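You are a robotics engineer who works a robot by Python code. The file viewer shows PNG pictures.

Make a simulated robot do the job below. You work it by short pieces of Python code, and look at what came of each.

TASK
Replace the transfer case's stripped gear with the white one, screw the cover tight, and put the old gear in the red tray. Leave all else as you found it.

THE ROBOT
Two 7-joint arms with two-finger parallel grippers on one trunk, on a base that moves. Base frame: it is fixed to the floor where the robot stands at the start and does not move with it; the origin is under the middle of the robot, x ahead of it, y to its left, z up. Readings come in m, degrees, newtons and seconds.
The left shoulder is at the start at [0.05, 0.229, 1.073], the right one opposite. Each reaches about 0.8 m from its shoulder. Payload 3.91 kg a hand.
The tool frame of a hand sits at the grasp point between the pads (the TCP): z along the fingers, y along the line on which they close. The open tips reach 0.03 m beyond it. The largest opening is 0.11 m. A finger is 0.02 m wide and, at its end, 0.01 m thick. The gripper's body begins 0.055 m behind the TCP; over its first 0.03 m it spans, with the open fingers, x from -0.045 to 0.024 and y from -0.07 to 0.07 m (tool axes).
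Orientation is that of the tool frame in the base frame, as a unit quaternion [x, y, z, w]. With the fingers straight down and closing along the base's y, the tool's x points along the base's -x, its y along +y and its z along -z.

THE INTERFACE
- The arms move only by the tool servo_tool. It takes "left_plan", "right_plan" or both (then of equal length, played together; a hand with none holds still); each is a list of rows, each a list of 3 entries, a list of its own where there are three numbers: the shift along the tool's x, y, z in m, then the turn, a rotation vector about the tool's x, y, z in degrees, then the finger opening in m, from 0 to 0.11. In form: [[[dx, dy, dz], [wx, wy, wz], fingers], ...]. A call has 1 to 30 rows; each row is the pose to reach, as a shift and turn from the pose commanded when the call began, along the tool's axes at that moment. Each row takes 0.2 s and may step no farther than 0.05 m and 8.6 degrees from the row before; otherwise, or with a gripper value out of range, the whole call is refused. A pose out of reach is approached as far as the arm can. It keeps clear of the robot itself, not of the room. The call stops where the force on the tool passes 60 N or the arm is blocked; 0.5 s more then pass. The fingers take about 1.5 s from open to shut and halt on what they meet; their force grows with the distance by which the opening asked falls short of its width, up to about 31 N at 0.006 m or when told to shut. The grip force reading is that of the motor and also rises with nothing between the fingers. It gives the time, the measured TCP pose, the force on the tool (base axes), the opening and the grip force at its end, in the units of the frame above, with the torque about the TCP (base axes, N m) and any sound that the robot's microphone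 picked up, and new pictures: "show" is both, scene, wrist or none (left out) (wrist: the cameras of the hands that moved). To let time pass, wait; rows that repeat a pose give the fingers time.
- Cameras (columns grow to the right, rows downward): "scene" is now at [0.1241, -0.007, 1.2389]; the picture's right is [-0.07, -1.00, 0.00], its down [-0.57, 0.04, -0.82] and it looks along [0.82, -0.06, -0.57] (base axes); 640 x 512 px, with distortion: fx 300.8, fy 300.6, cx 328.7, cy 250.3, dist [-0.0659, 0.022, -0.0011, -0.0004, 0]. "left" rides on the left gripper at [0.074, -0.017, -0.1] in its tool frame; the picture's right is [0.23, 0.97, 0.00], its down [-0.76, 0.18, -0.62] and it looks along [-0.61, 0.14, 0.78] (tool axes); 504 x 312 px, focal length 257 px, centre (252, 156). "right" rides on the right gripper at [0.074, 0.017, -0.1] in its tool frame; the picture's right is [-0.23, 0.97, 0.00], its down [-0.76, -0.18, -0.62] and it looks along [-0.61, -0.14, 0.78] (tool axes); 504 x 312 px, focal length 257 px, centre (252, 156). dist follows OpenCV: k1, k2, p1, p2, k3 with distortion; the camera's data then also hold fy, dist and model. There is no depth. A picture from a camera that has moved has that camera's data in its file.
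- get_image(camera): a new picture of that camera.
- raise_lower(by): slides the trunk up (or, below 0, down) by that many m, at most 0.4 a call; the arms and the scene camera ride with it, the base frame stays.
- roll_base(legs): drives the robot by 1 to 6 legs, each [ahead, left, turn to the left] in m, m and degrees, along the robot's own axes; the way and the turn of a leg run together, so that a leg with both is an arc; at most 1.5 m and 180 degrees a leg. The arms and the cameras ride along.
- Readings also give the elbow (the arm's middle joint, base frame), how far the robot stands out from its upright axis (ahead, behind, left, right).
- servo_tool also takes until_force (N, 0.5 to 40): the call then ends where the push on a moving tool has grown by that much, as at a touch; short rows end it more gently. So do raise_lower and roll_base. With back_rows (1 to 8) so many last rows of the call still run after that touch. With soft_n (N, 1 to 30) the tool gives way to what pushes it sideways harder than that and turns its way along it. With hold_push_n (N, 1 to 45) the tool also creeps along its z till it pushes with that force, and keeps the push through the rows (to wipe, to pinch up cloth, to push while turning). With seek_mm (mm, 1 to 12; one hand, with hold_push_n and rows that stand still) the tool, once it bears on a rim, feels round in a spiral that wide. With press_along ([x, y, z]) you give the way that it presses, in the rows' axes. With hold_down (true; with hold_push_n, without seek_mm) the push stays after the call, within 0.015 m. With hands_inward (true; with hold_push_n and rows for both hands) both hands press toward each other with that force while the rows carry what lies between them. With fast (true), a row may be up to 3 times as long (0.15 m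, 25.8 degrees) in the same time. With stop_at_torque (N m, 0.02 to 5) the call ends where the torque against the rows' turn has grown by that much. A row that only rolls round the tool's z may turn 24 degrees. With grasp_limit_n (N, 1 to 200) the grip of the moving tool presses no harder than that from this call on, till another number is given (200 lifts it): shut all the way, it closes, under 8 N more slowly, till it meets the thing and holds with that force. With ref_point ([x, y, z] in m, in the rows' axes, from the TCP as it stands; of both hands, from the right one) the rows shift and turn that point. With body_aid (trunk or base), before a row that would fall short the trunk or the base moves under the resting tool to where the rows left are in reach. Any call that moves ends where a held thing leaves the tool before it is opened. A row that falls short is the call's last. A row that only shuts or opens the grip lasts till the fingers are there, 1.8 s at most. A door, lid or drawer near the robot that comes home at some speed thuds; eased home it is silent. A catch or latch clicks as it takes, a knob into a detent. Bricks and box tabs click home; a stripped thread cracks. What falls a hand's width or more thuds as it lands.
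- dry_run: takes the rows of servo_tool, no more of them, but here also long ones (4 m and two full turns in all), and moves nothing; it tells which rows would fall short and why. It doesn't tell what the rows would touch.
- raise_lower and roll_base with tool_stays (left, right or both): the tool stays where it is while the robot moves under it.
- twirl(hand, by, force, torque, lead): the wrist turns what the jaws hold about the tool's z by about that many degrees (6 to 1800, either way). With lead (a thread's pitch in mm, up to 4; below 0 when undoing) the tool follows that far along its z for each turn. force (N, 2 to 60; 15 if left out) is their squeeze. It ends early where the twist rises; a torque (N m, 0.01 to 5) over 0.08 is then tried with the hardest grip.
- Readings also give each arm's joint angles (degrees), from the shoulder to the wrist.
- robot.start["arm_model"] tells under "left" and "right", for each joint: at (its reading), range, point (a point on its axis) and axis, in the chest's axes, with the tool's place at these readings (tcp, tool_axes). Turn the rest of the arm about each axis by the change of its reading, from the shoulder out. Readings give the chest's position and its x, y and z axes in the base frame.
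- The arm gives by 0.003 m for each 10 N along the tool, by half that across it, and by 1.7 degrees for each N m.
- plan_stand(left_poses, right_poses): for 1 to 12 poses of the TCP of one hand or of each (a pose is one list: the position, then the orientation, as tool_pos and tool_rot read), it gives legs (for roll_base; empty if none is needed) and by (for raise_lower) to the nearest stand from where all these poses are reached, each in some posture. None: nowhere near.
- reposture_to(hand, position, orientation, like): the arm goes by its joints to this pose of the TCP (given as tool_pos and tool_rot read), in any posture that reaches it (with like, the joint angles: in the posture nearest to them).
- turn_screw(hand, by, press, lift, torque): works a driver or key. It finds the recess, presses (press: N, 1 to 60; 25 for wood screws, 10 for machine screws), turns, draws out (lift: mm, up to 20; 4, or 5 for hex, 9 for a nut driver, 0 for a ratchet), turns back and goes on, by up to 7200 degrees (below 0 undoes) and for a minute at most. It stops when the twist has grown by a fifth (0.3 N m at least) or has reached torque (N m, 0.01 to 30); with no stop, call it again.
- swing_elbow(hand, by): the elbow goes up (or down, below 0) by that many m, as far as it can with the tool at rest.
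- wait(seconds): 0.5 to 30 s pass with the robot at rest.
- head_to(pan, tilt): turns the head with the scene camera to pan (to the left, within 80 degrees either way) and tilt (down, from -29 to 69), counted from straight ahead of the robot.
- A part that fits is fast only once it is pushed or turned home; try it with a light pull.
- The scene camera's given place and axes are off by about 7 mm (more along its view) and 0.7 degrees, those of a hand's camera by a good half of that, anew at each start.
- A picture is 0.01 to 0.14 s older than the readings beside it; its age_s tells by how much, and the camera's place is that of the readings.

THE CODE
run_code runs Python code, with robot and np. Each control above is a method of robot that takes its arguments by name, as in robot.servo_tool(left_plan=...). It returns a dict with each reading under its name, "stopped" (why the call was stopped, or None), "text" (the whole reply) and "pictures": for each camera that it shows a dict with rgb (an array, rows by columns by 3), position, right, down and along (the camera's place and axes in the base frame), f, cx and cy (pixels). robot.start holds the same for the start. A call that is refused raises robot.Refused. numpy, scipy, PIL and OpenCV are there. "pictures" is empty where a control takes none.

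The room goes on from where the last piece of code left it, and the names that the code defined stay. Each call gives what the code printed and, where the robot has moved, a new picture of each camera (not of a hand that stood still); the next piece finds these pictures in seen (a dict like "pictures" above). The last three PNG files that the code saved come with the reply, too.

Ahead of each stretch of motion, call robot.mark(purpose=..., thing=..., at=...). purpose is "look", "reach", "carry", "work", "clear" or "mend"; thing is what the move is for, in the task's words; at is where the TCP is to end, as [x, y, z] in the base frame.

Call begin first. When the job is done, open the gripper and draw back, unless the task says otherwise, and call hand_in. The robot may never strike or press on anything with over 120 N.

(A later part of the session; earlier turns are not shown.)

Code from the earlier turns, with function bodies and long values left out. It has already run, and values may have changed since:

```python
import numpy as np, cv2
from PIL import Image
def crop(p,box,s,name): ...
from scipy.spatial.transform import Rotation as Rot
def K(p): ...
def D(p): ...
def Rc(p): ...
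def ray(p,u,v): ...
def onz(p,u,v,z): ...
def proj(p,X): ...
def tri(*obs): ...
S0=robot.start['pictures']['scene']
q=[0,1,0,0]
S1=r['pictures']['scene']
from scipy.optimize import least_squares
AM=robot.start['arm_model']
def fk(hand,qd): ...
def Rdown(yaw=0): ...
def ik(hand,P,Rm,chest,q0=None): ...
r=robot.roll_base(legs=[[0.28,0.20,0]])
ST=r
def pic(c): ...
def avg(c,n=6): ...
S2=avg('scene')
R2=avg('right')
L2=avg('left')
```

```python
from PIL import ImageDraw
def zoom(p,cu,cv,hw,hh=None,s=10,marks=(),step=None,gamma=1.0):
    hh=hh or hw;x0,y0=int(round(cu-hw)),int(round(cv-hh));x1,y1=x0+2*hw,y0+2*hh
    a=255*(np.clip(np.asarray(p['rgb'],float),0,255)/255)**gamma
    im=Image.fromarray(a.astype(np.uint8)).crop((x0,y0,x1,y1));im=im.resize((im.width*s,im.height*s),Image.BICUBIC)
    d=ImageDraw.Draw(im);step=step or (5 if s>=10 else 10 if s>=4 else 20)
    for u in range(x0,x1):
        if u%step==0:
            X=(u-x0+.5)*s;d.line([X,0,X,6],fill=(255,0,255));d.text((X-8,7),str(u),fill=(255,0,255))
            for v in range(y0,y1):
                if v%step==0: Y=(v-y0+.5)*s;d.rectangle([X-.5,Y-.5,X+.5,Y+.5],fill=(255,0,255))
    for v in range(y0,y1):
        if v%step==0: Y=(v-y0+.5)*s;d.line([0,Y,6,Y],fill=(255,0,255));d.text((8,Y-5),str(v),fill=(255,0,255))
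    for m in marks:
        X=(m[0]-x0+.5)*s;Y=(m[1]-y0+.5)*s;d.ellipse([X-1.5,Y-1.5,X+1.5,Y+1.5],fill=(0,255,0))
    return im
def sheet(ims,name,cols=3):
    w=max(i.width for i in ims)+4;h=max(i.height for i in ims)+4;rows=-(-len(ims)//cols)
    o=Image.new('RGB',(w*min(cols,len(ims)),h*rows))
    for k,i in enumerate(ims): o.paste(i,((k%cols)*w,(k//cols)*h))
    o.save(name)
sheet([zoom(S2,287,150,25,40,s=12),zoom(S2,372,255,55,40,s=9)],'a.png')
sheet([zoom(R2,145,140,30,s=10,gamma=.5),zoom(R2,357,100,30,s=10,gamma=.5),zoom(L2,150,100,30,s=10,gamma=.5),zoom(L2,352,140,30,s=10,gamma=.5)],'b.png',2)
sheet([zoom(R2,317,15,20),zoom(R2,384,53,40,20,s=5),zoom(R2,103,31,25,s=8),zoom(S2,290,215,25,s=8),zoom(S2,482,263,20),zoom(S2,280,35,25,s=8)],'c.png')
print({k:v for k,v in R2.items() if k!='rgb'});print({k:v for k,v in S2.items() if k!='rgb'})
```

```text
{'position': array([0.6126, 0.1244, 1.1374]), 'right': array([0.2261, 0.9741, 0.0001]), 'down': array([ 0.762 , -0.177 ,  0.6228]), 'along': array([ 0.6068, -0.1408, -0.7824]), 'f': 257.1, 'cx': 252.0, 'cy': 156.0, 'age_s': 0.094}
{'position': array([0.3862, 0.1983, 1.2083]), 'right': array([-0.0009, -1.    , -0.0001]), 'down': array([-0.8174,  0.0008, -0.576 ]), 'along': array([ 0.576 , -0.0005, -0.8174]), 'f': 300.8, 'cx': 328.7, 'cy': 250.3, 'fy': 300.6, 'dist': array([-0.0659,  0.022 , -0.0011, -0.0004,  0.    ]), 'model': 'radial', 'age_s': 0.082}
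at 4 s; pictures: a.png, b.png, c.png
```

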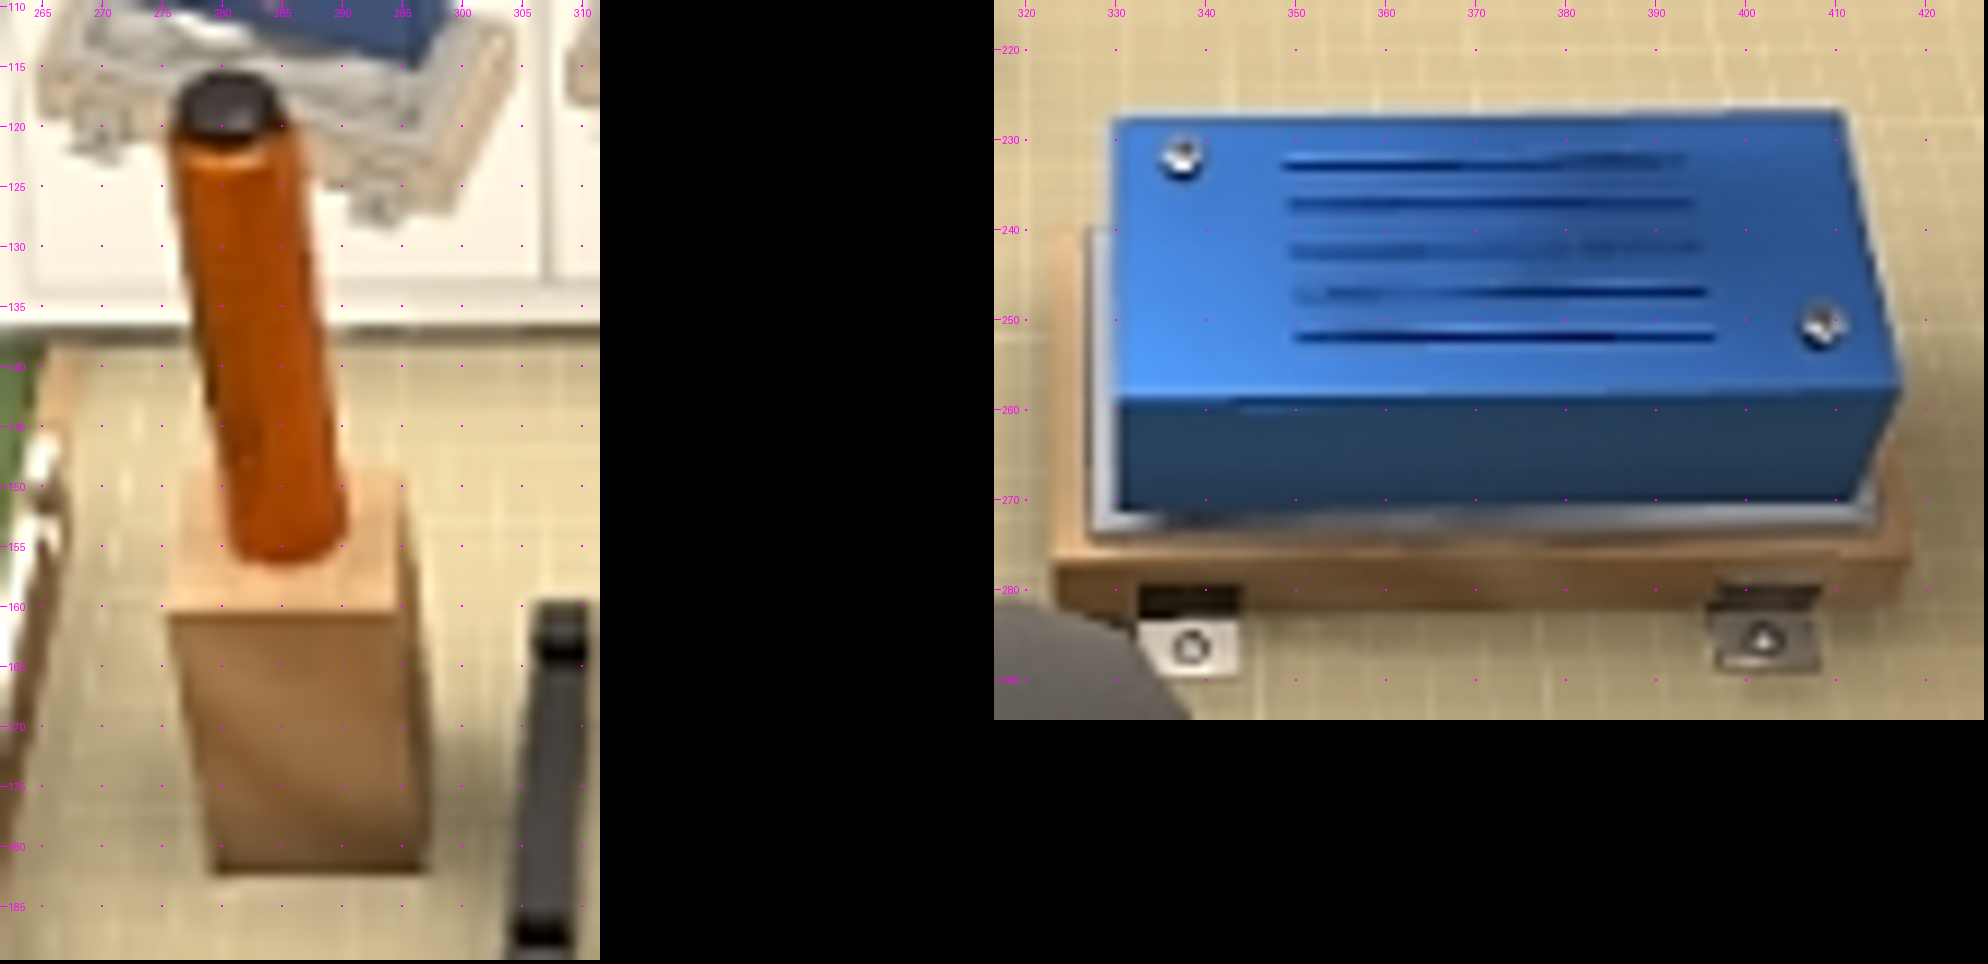

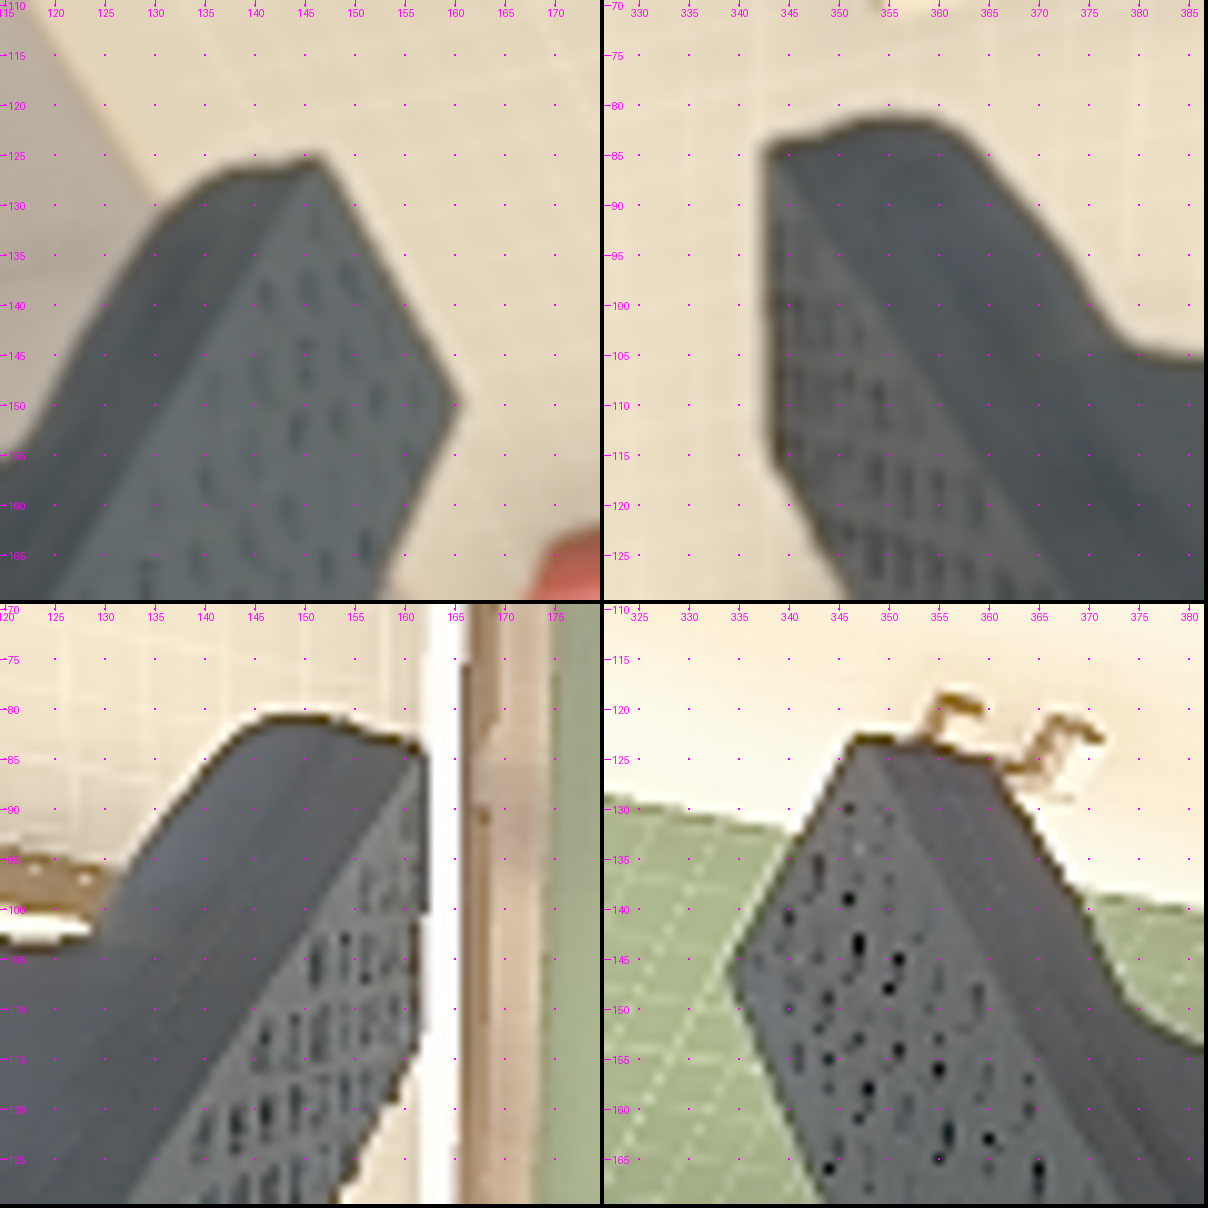

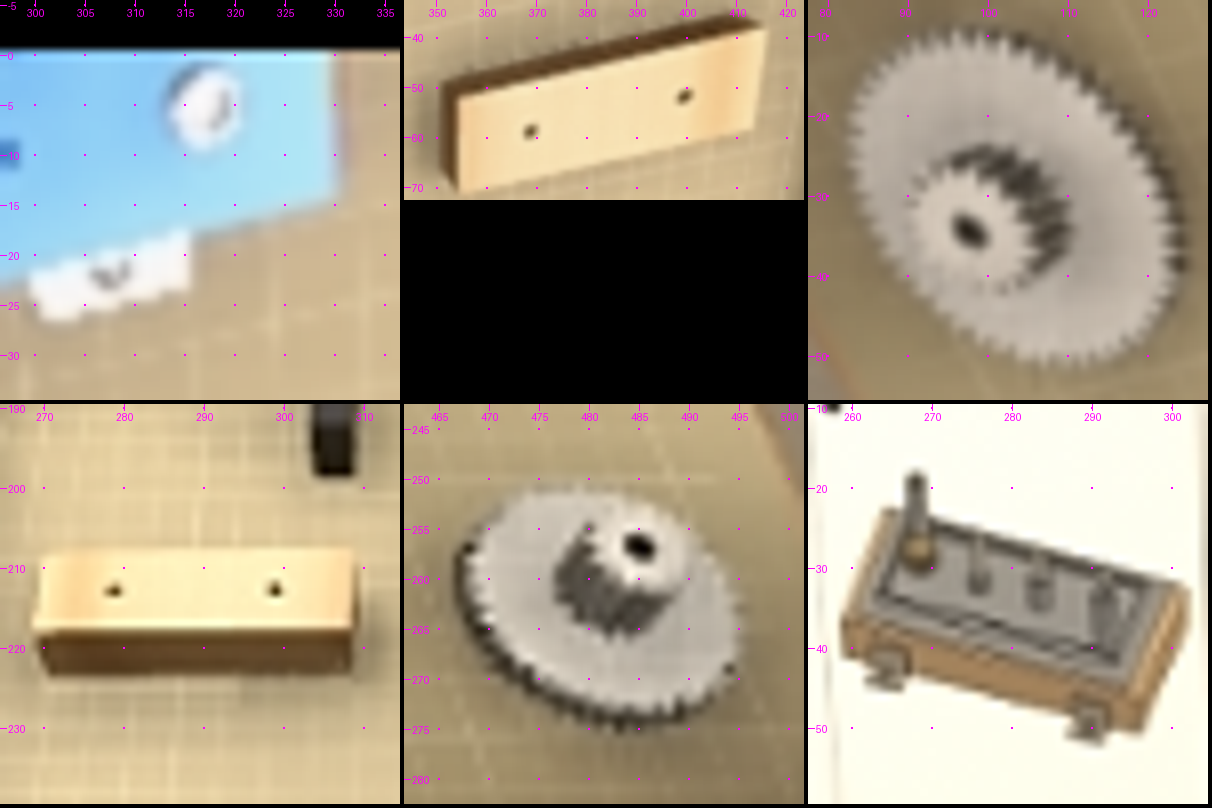

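```python
PICS={}
def pose(hand,st=None):
    st=st or ST; return np.array(st[hand+'_tool_pos'],float),Rot.from_quat(st[hand+'_tool_rot']).as_matrix()
def reg(name,p,cam,st=None):
    p['cam']=cam;p['st']={k:v for k,v in (st or ST).items() if k!='pictures'};PICS[name]=p;return p
reg('S2',S2,'scene');reg('R2',R2,'right');reg('L2',L2,'left')
CAL={c:np.zeros(6) for c in('scene','left','right')}
def cp(p,cal=None):
    if isinstance(p,str): p=PICS[p]
    e=(cal or CAL)[p['cam']];R=Rc(p);R2_=R@Rot.from_rotvec(e[3:]).as_matrix()
    q=dict(p);q['position']=np.array(p['position'])+R@e[:3];q['right'],q['down'],q['along']=R2_.T;return q
def tw(p,hand,X):
    if isinstance(p,str): p=PICS[p]
    t,R=pose(hand,p['st']);return t+R@np.array(X,float)
TOBS=[('R2','right',(.01,-.0551,.03),146.6,124.5),('R2','right',(-.01,-.0551,.03),161,150),('R2','right',(.01,.0551,.03),342.2,84.2),('R2','right',(-.01,.0551,.03),342.5,114.5),
('L2','left',(.01,-.055,.03),162.2,83.5),('L2','left',(-.01,-.055,.03),161.5,113.7),('L2','left',(.01,.055,.03),346.5,122),('L2','left',(-.01,.055,.03),333.5,146.5)]
for n,h,X,u,v in TOBS: print(n,X,proj(PICS[n],tw(n,h,X))[0]-[u,v])
mk=lambda h:[proj(S2,tw(S2,h,(a,b,.03)))[0] for a in(-.01,.01) for b in(-.055,.055)]
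sheet([zoom(S2,352,135,15,s=12,marks=mk('right'),gamma=.5),zoom(S2,457,135,15,s=12,marks=mk('right'),gamma=.5),zoom(S2,176,192,15,s=12,marks=mk('left'),gamma=.5),zoom(S2,76,192,15,s=12,marks=mk('left'),gamma=.5)],'a.png',4)
print(mk('right'),mk('left'))
sheet([zoom(L2,95,100,15,s=12),zoom(L2,14,42,15,s=12),zoom(L2,243,107,15,s=12),zoom(L2,392,137,15,s=12),zoom(L2,453,48,15,s=12),zoom(L2,267,8,15,s=12),zoom(R2,207,42,15,s=12),zoom(L2,140,165,15,s=12)],'b.png',4)
sheet([zoom(S2,125,262,125,45,s=6)],'c.png')
```

```text
R2 (0.01, -0.0551, 0.03) [ 9.6559 -2.6529]
R2 (-0.01, -0.0551, 0.03) [ 9.6491 -1.4464]
R2 (0.01, 0.0551, 0.03) [ 8.1725 -3.9613]
R2 (-0.01, 0.0551, 0.03) [ 7.7335 -1.2585]
L2 (0.01, -0.055, 0.03) [-7.59   -5.5264]
L2 (-0.01, -0.055, 0.03) [-6.7761 -2.4283]
L2 (0.01, 0.055, 0.03) [ 2.5417 -2.3782]
L2 (-0.01, 0.055, 0.03) [1.0293 0.0754]
[array([453.9823, 131.7604]), array([359.5774, 130.8336]), array([458.4833, 142.1332]), array([360.757 , 141.2321])] [array([175.4356, 185.5767]), array([ 82.7991, 186.7223]), array([170.0125, 198.2473]), array([ 74.3396, 199.1968])]
at 4 s; pictures: a.png, b.png, c.png
```

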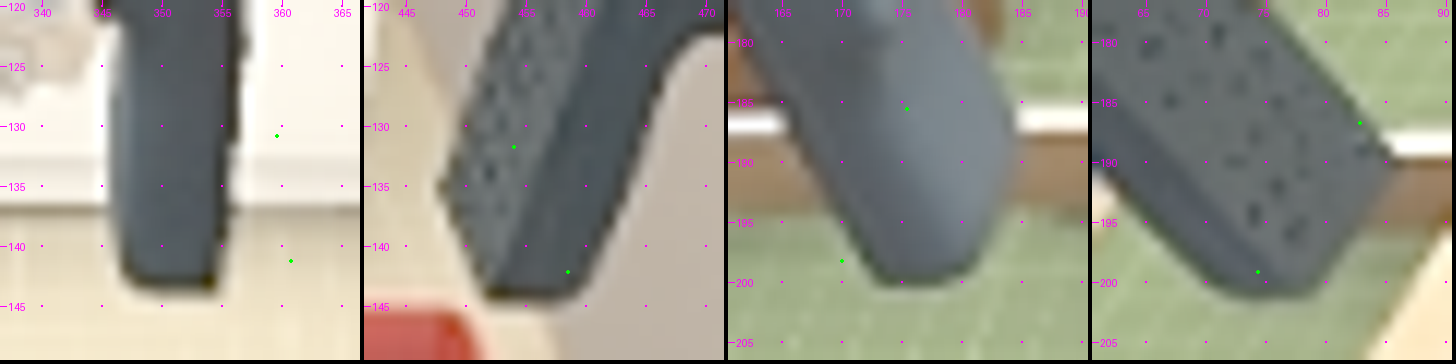

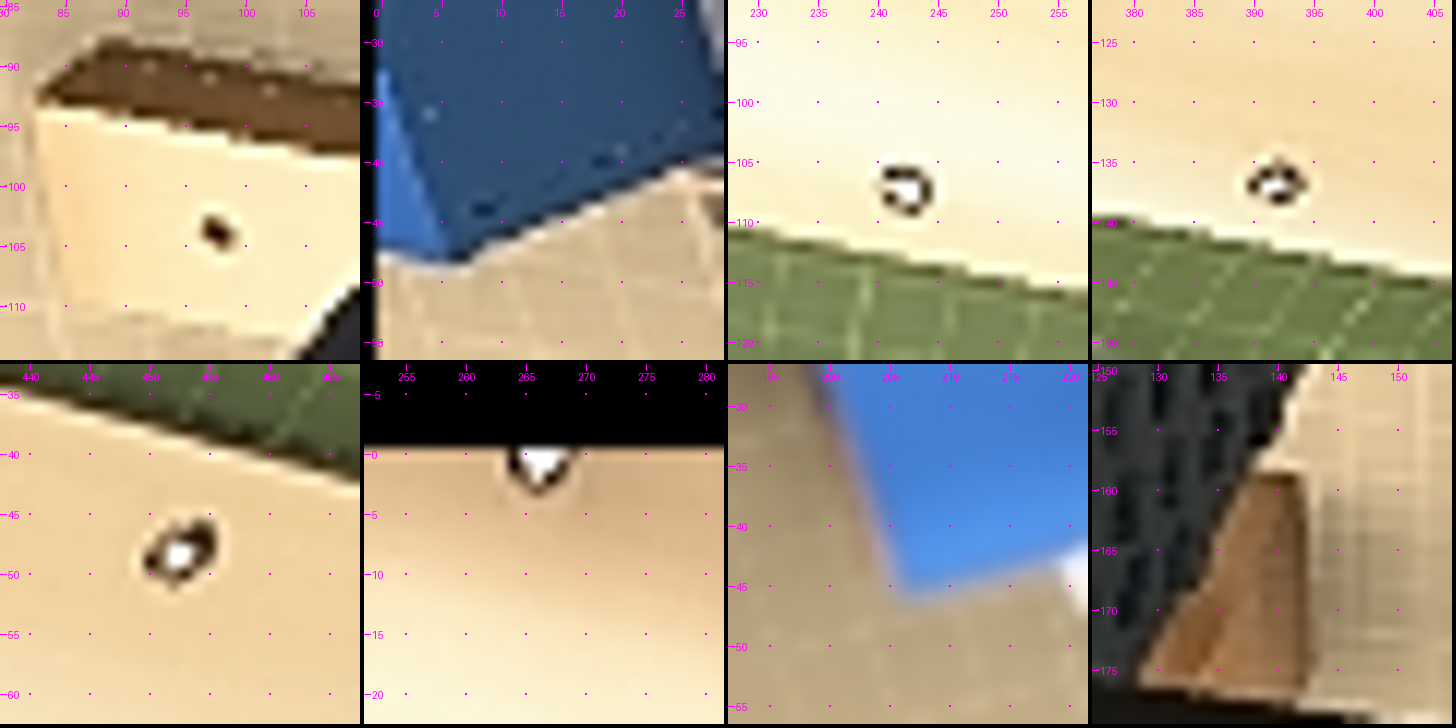

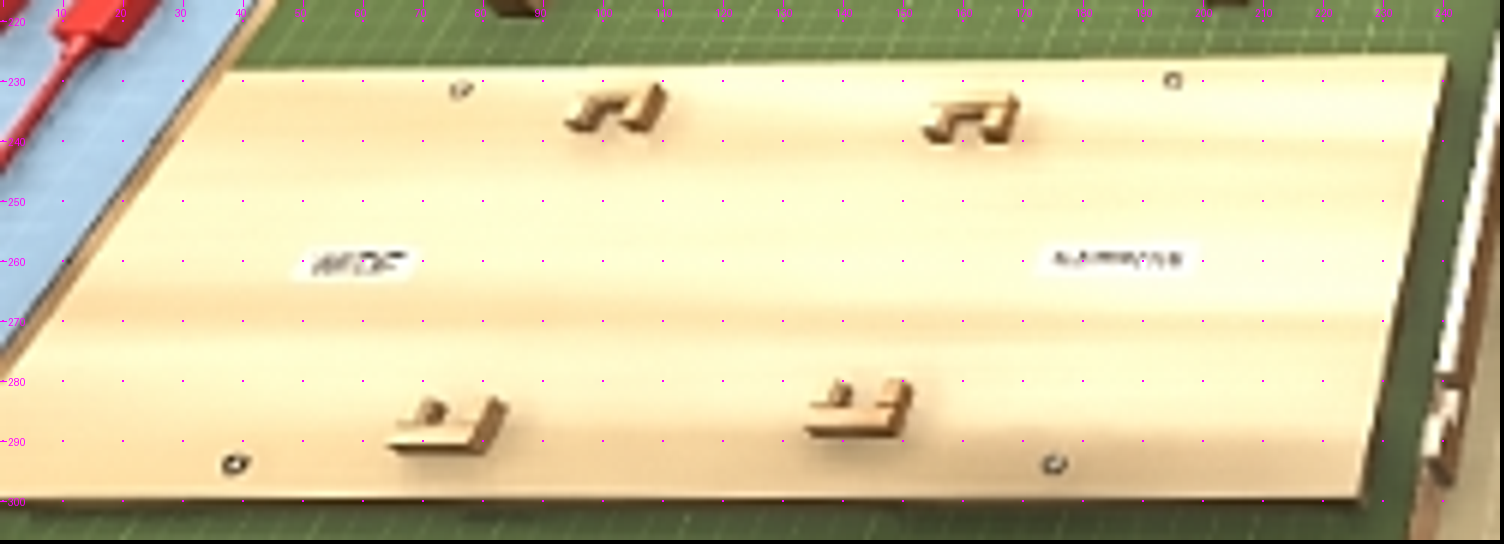

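```python
TOBS+=[('S2','right',(.01,.0551,.03),354.7,143.9),('S2','right',(.01,-.0551,.03),451.7,144.7),('S2','right',(-.01,-.0551,.03),447.5,134.7),
('S2','left',(.01,-.055,.03),172.8,200.4),('S2','left',(.01,.055,.03),78.3,201.3),('S2','left',(-.01,.055,.03),86,189.3)]
OBS={'hR':[('S2',298.9,212.6),('R2',368.8,58.7),('L2',97.5,103.8)],'hL':[('S2',278.7,212.7),('R2',399.6,51.7)],
'wg':[('S2',485,256.8),('R2',97.7,34.3)],'s1':[('S2',337.4,231.5),('R2',317.3,5.5)],
'cBL':[('S2',329.6,227.5),('R2',330.5,14.5),('L2',6.2,48.7)],'cBR':[('S2',411,226.7),('R2',206.3,46.3)],
'b1':[('S2',195.1,229.8),('L2',242.3,107.2)],'b2':[('S2',76.5,231.4),('L2',391.9,136.8)],'b3':[('S2',38.7,293.8),('L2',452.5,48.3)],'b4':[('S2',175.3,293.8),('L2',266.2,0.2)],
'holdFLb':[('S2',278.8,182.4),('L2',142,158.5)]}
SAMEZ=[('hR','hL'),('cBL','cBR'),('b1','b2'),('b1','b3'),('b1','b4')]
PT={}
def ba(verbose=True):
    names=list(OBS);cams=['scene','left','right']
    x0=np.r_[np.concatenate([CAL[c] for c in cams]),[0,0,0],np.concatenate([tri(*[(cp(n),u,v) for n,u,v in OBS[k]])[0] for k in names])]
    def f(x,show=False):
        cal={c:x[6*i:6*i+6] for i,c in enumerate(cams)};g=x[18:21];P=dict(zip(names,x[21:].reshape(-1,3)));C={n:cp(n,cal) for n in used};res=[]
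        for n,h,X,u,v in TOBS:
            X=np.array(X)+g*np.sign(X)
            e=proj(C[n],tw(n,h,X))[0]-[u,v];res+=list(e/(1.0 if PICS[n]['cam']=='scene' else .6))
            if show and np.abs(e).max()>1: print('T',n,h,X,e)
        for k in names:
            for n,u,v in OBS[k]:
                e=proj(C[n],P[k])[0]-[u,v];res+=list(e/.6)
                if show and np.abs(e).max()>1: print(k,n,e)
        for a,b in SAMEZ: res.append((P[a][2]-P[b][2])/.0003)
        res+=list(cal['scene']/([.006]*3+[.01]*3))
        for c in('left','right'):res+=list(cal[c]/([.003]*3+[.006]*3))
        res+=list(g/[.0005,.0005,.0005])
        return np.array(res)
    used={t[0] for t in TOBS}|{o[0] for k in OBS for o in OBS[k]}
    s=least_squares(f,x0,x_scale=.001,loss='soft_l1');f(s.x,verbose)
    for i,c in enumerate(cams):CAL[c]=s.x[6*i:6*i+6]
    PT.update(dict(zip(names,s.x[21:].reshape(-1,3))))
    if verbose:
        for c in cams:print(c,CAL[c][:3]*1000,np.degrees(CAL[c][3:]))
        print('g',s.x[18:21],'cost',s.cost)
        for k in names:print(k,PT[k])
ba()
S=cp('S2')
zt=PT['holdFLb'][2]
print([onz(S,u,v,zt) for u,v in[(278.8,182.4),(297.3,182.4)]])
def onx(p,u,v,x):
    o,d=ray(p,u,v); return o+d*(x-o[0])/d[0]
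a=onx(S,275.3,160.6,PT['holdFLb'][0]);print(a,onz(S,294.5,160.6,a[2]),onz(S,295.3,148.5,a[2]))
xc=a[0]+.018
print(onx(S,285.3,153.5,xc),onx(S,280.6,118,xc),onx(S,275.5,121,xc),onx(S,286.3,121,xc))
print([onz(S,u,v,PT['cBL'][2]) for u,v in[(330,258.5),(417.3,257.5)]],onz(S,408.6,250.3,PT['s1'][2]))
```

```text
scene [  3.287   -1.5139 -10.8858] [-0.2952  0.0765  0.1671]
left [-1.3853 -0.242  -8.8845] [-0.0732 -0.0313  0.1601]
right [ 4.3715 -1.4106  0.2132] [-0.0257  0.2686 -0.1167]
g [-0.0004  0.0006  0.0001] cost 8.42152673973302
hR [0.7463 0.2474 0.8132]
hL [0.746  0.2836 0.8132]
wg [ 0.6465 -0.0603  0.817 ]
s1 [0.6653 0.1806 0.8599]
cBL [0.6764 0.1929 0.8563]
cBR [0.6776 0.066  0.8563]
b1 [0.7127 0.4306 0.8072]
b2 [0.7109 0.6508 0.8072]
b3 [0.5852 0.6508 0.8072]
b4 [0.587  0.4301 0.8072]
holdFLb [0.8416 0.2947 0.7984]
[array([0.8421, 0.2947, 0.7984]), array([0.8418, 0.257 , 0.7984])]
[0.8416 0.2939 0.8534] [0.8411 0.2576 0.8534] [0.878  0.2584 0.8534]
[0.8596 0.2762 0.8557] [0.8596 0.2758 0.9296] [0.8596 0.2854 0.924 ] [0.8596 0.2667 0.9238]
[array([0.6189, 0.1924, 0.8563]), array([0.6199, 0.0658, 0.8563])] [0.6302 0.0777 0.8599]
at 4 s; pictures: none, as the robot has not moved
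```

```python
from scipy.spatial.transform import Slerp
GRIP={'left':0.11,'right':0.11}
def yawof(R): return np.degrees(np.arctan2(-R[1,0],-R[0,0]))
def path(hand,wps,blend=0.02):
    t0,R0_=pose(hand);Ps=[t0];Rs=[R0_]
    for P,Y in wps:
        Ps.append(np.array(P,float));Rs.append(Rs[-1] if Y is None else (Rdown(Y) if np.isscalar(Y) else Y))
    L=[max(np.linalg.norm(Ps[i+1]-Ps[i]),np.degrees(Rot.from_matrix(Rs[i].T@Rs[i+1]).magnitude())*0.05/8.6,1e-5) for i in range(len(wps))]
    s=np.r_[0,np.cumsum(L)];sl=Slerp(s,Rot.from_matrix(Rs));Ps=np.array(Ps)
    def at(a):
        u=a*s[-1];w=min(blend,u,s[-1]-u);us=np.clip(u+np.linspace(-w,w,15),0,s[-1])
        return np.array([np.interp(us,s,Ps[:,k]).mean() for k in range(3)]),sl(us).mean().as_matrix()
    return at,s[-1]
def ease(n):
    v=np.minimum(1,np.minimum(np.arange(1,n+1),np.arange(n,0,-1))/2.5);return np.cumsum(v)/v.sum(),v.max()/v.sum()
def show(r):
    print('stopped:',r['stopped'],'t',r['t'])
    for h in('left','right'):
        t,R=pose(h,r);print(h,t,'yaw %.1f'%yawof(R),'z',R[:2,2],'F',r[h+'_wrist_force'],'T',r[h+'_torque'],'w',r[h+'_width'],'g',r[h+'_grasp_force'],r[h+'_joint angles'])
    std=set(robot.start)
    for k in r:
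        if k not in std: print(k,':',r[k])
def plans(left=None,right=None,lw=None,rw=None,v=0.045,blend=0.02,hold=0,wspan=(0,.7)):
    ps={h:path(h,w,blend) for h,w in(('left',left),('right',right)) if w}
    Lm=max(p[1] for p in ps.values());n=1
    while ease(n)[1]*Lm>v:n+=1
    out={}
    for h,(at,_) in ps.items():
        t0,R0_=pose(h);w1={'left':lw,'right':rw}[h];w0=GRIP[h];w1=w0 if w1 is None else w1;rows=[]
        for a in ease(n)[0]:
            P,R=at(min(a,1));k=np.clip((a-wspan[0])/(wspan[1]-wspan[0]),0,1)
            rows.append([(R0_.T@(P-t0)).tolist(),Rot.from_matrix(R0_.T@R).as_rotvec(degrees=True).tolist(),float(w0+(w1-w0)*k)])
        out[h+'_plan']=rows+[rows[-1]]*hold
    return out
def servo(quiet=False,**kw):
    global ST
    r=robot.servo_tool(**kw);ST=r
    for h in GRIP:
        if h+'_plan' in kw: GRIP[h]=kw[h+'_plan'][-1][2]
    if not quiet: show(r)
    return r
def go(left=None,right=None,lw=None,rw=None,v=0.045,blend=0.02,hold=0,wspan=(0,.7),dry=False,**kw):
    pl=plans(left,right,lw,rw,v,blend,hold,wspan)
    if dry: print(robot.dry_run(**pl)['text']);return
    return servo(**pl,**kw)
def grip(hand,w,**kw): return servo(**{hand+'_plan':[[[0,0,0],[0,0,0],w]]},**kw)
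def snap(name,cam,n=6): return reg(name,avg(cam,n),cam)
A=dict(left=[([0.862,0.282,0.99],-90)],right=[([0.66,-0.15,0.98],-90)],lw=0.045,rw=0.03)
pl=plans(**A);d=robot.dry_run(**pl);print(d)
```

```text
{'stopped': None, 'text': 'every row is in reach', 'every row is in reach': '', 'pictures': {}}
at 4 s; pictures: scene
```

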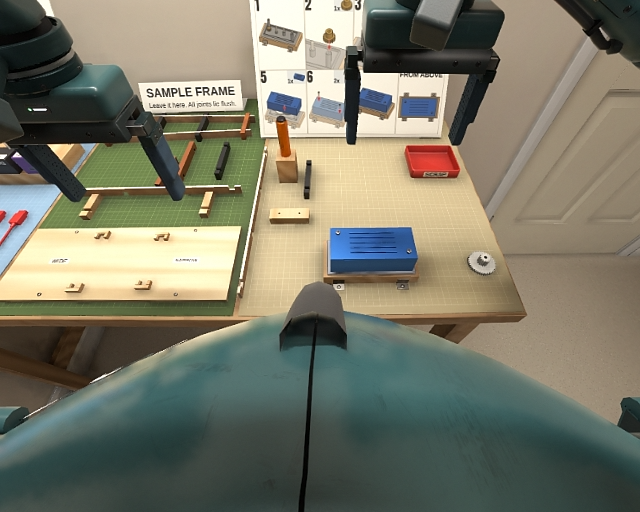

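```python
robot.mark(purpose='reach',thing='screwdriver',at=[0.862,0.278,0.985])
A['left']=[([0.862,0.278,0.985],-90)]
go(**A)
S3=snap('S3','scene');L3=snap('L3','left');R3=snap('R3','right')
zoom(L3,252,156,252,156,s=3).save('a.png');zoom(R3,252,156,252,156,s=3).save('b.png');zoom(S3,350,90,110,90,s=5).save('c.png')
```

```text
stopped: None t 6.9
left [0.8624 0.2783 0.984 ] yaw -90.3 z [-0.0057  0.    ] F [0.1, 0.7, 0.1] T [-0.01, -0.04, 0.01] w 0.0448 g 0.1 [97.6, 10.8, -83.1, 53.7, 91.3, -101.3, -46.7]
right [ 0.661  -0.1484  0.978 ] yaw -90.0 z [-0.0028  0.0057] F [0.7, 0.0, 1.3] T [0.03, -0.02, 0.01] w 0.0303 g 0.1 [101.9, 74.9, -84.9, 114.4, -79.9, 103.6, -49.1]
left joints allow a turn about the tool's z of : [120.0, -220.0]
right joints allow a turn about the tool's z of : [220.0, -120.0]
at 7 s; pictures: scene, right, left, a.png, b.png, c.png
```

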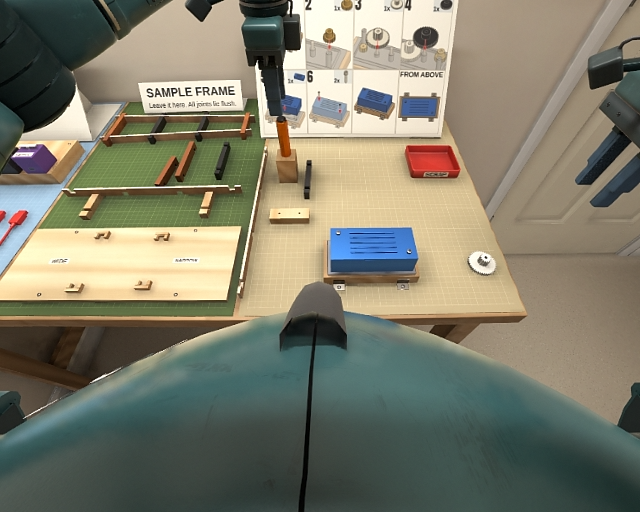

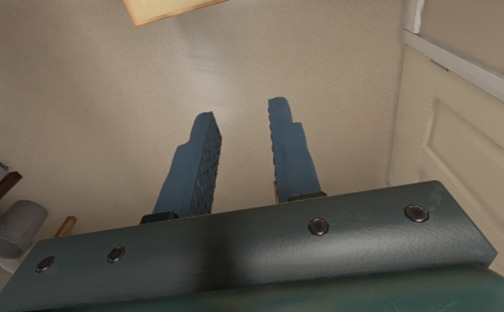

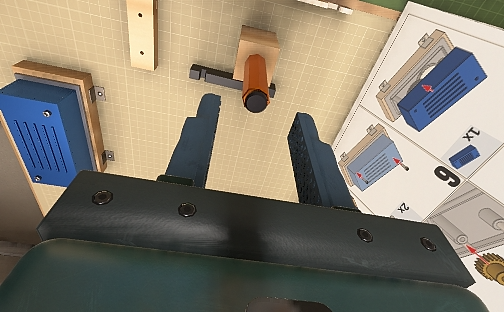

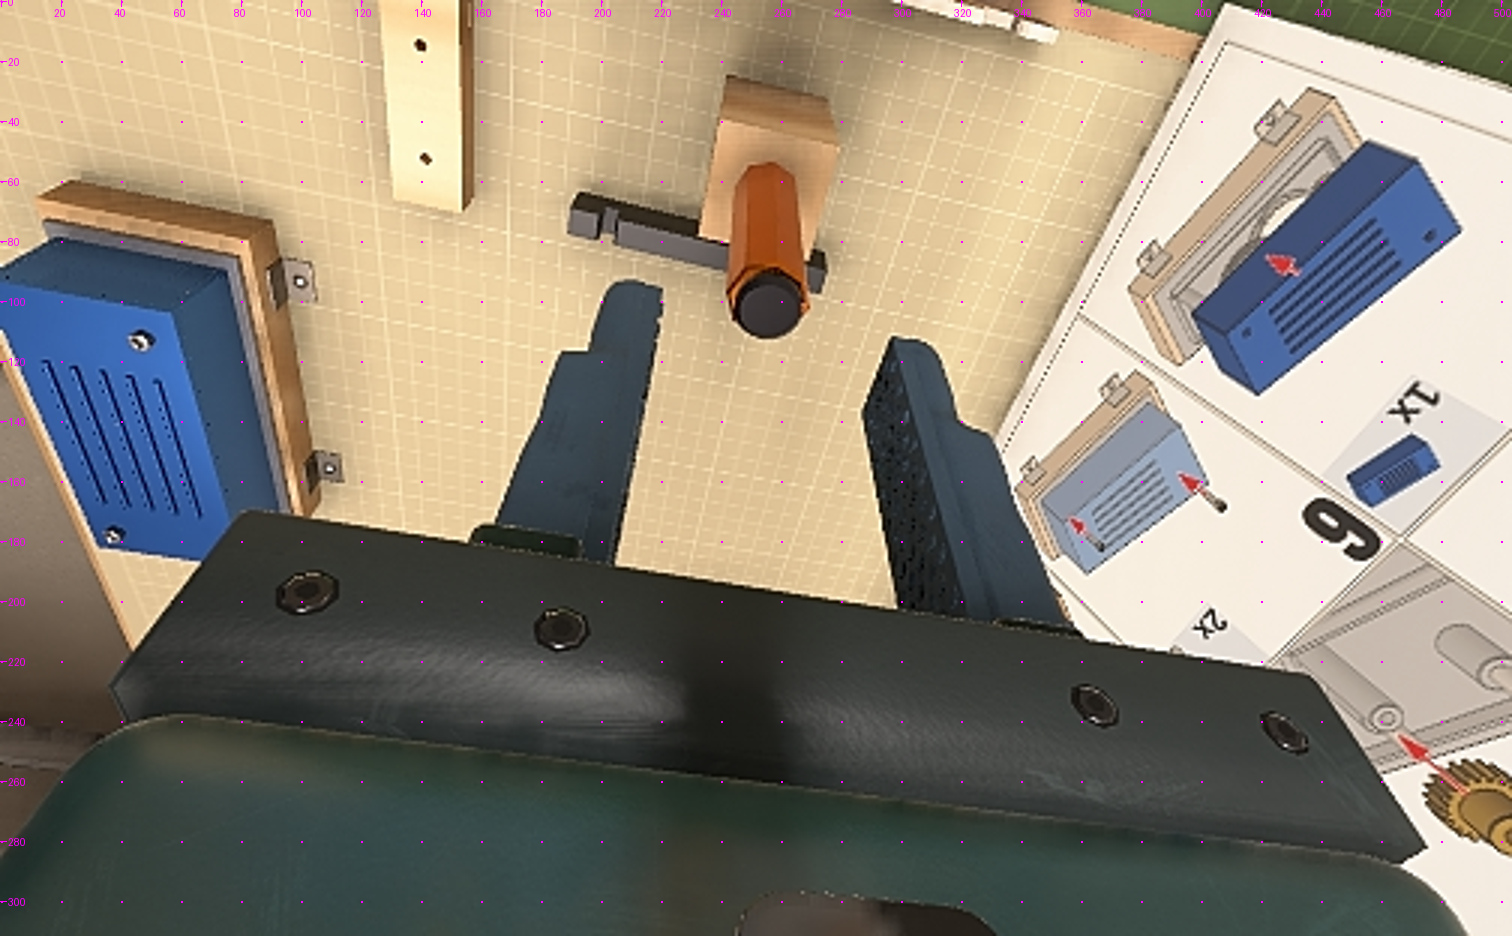

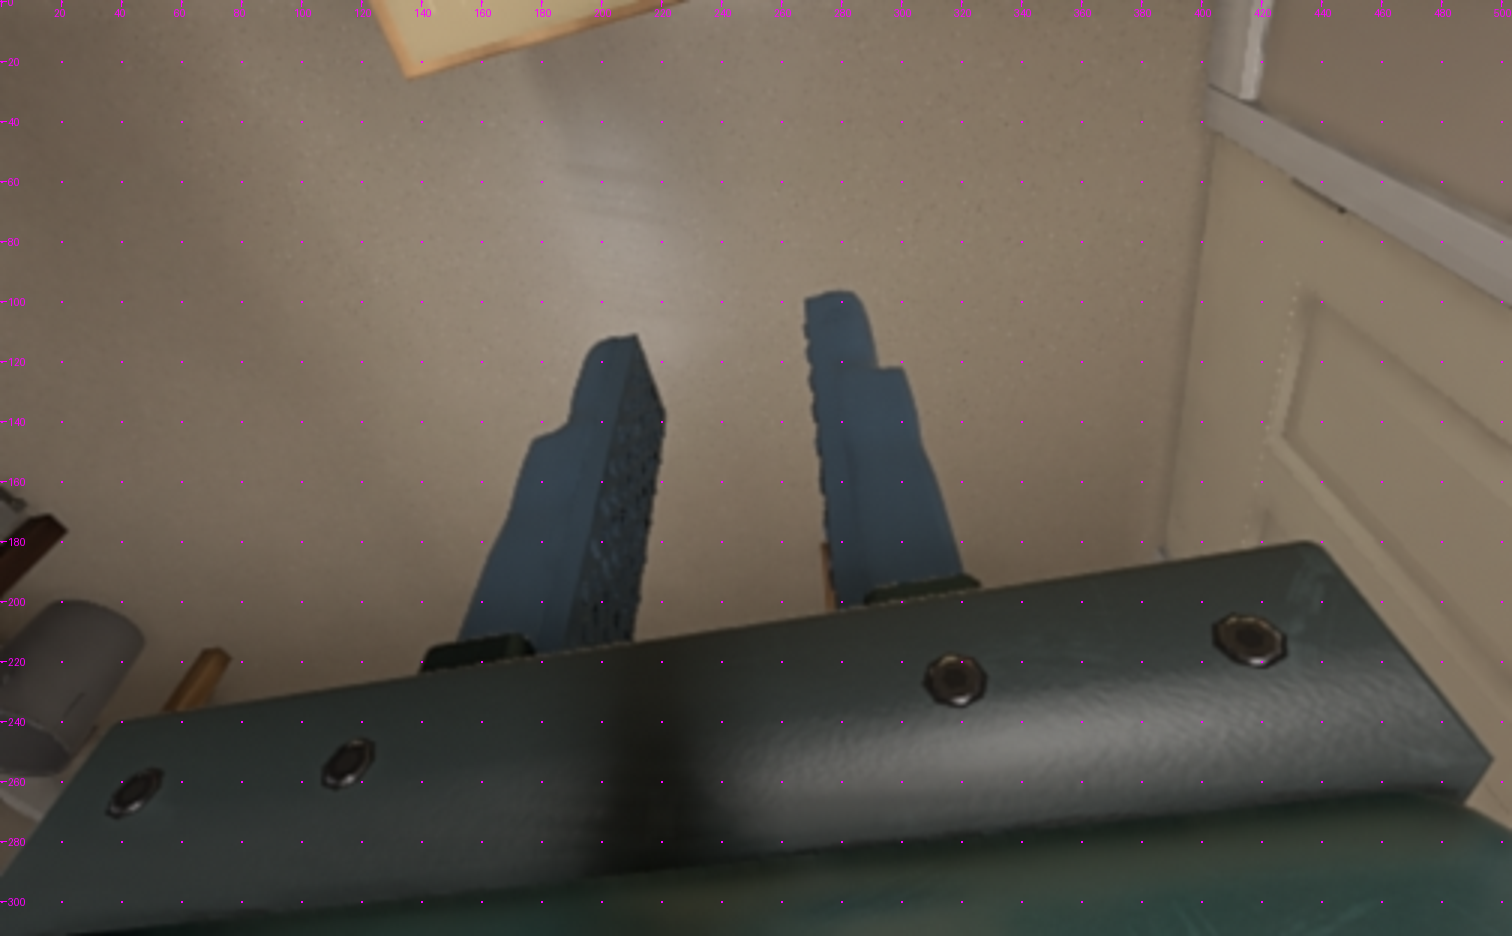

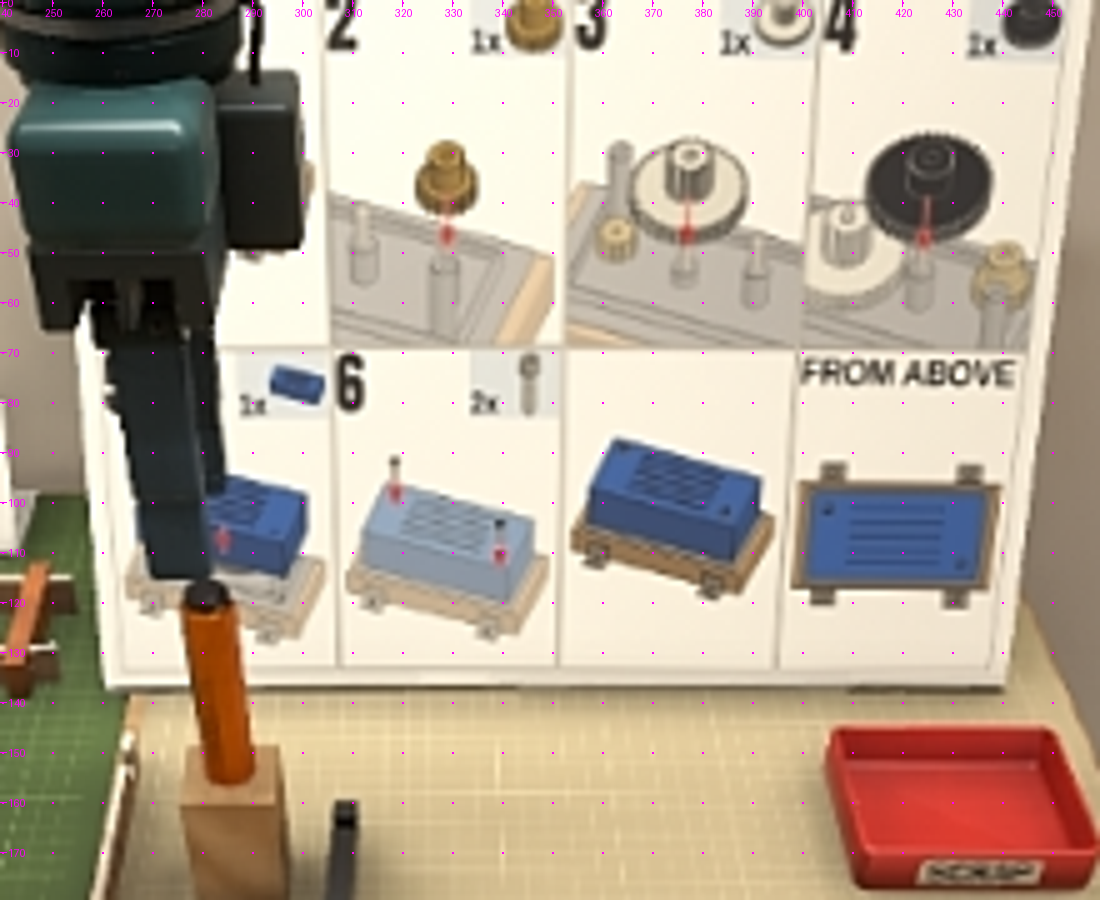

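```python
zoom(L3,255,80,50,65,s=10,gamma=.7).save('a.png')
sheet([zoom(L3,u,v,12,s=14) for u,v in[(139,14),(141,52),(46,113),(37,178),(57,103),(99,93),(109,155)]]+[zoom(R3,135,23,12,s=14),zoom(S3,524,313,12,s=14),zoom(R3,214,124,21,s=8,gamma=.6),zoom(R3,270,100,12,s=14,gamma=.6),zoom(S3,277,115,12,s=14,gamma=.6)],'b.png',4)
sheet([zoom(S3,592,190,25,s=12,gamma=.6,marks=[proj(cp('S3'),tw('S3','right',(a,b,.03)))[0] for a in(-.01,.01) for b in(-.015,.015)])],'c.png')
```

```text
at 7 s; pictures: a.png, b.png, c.png
```

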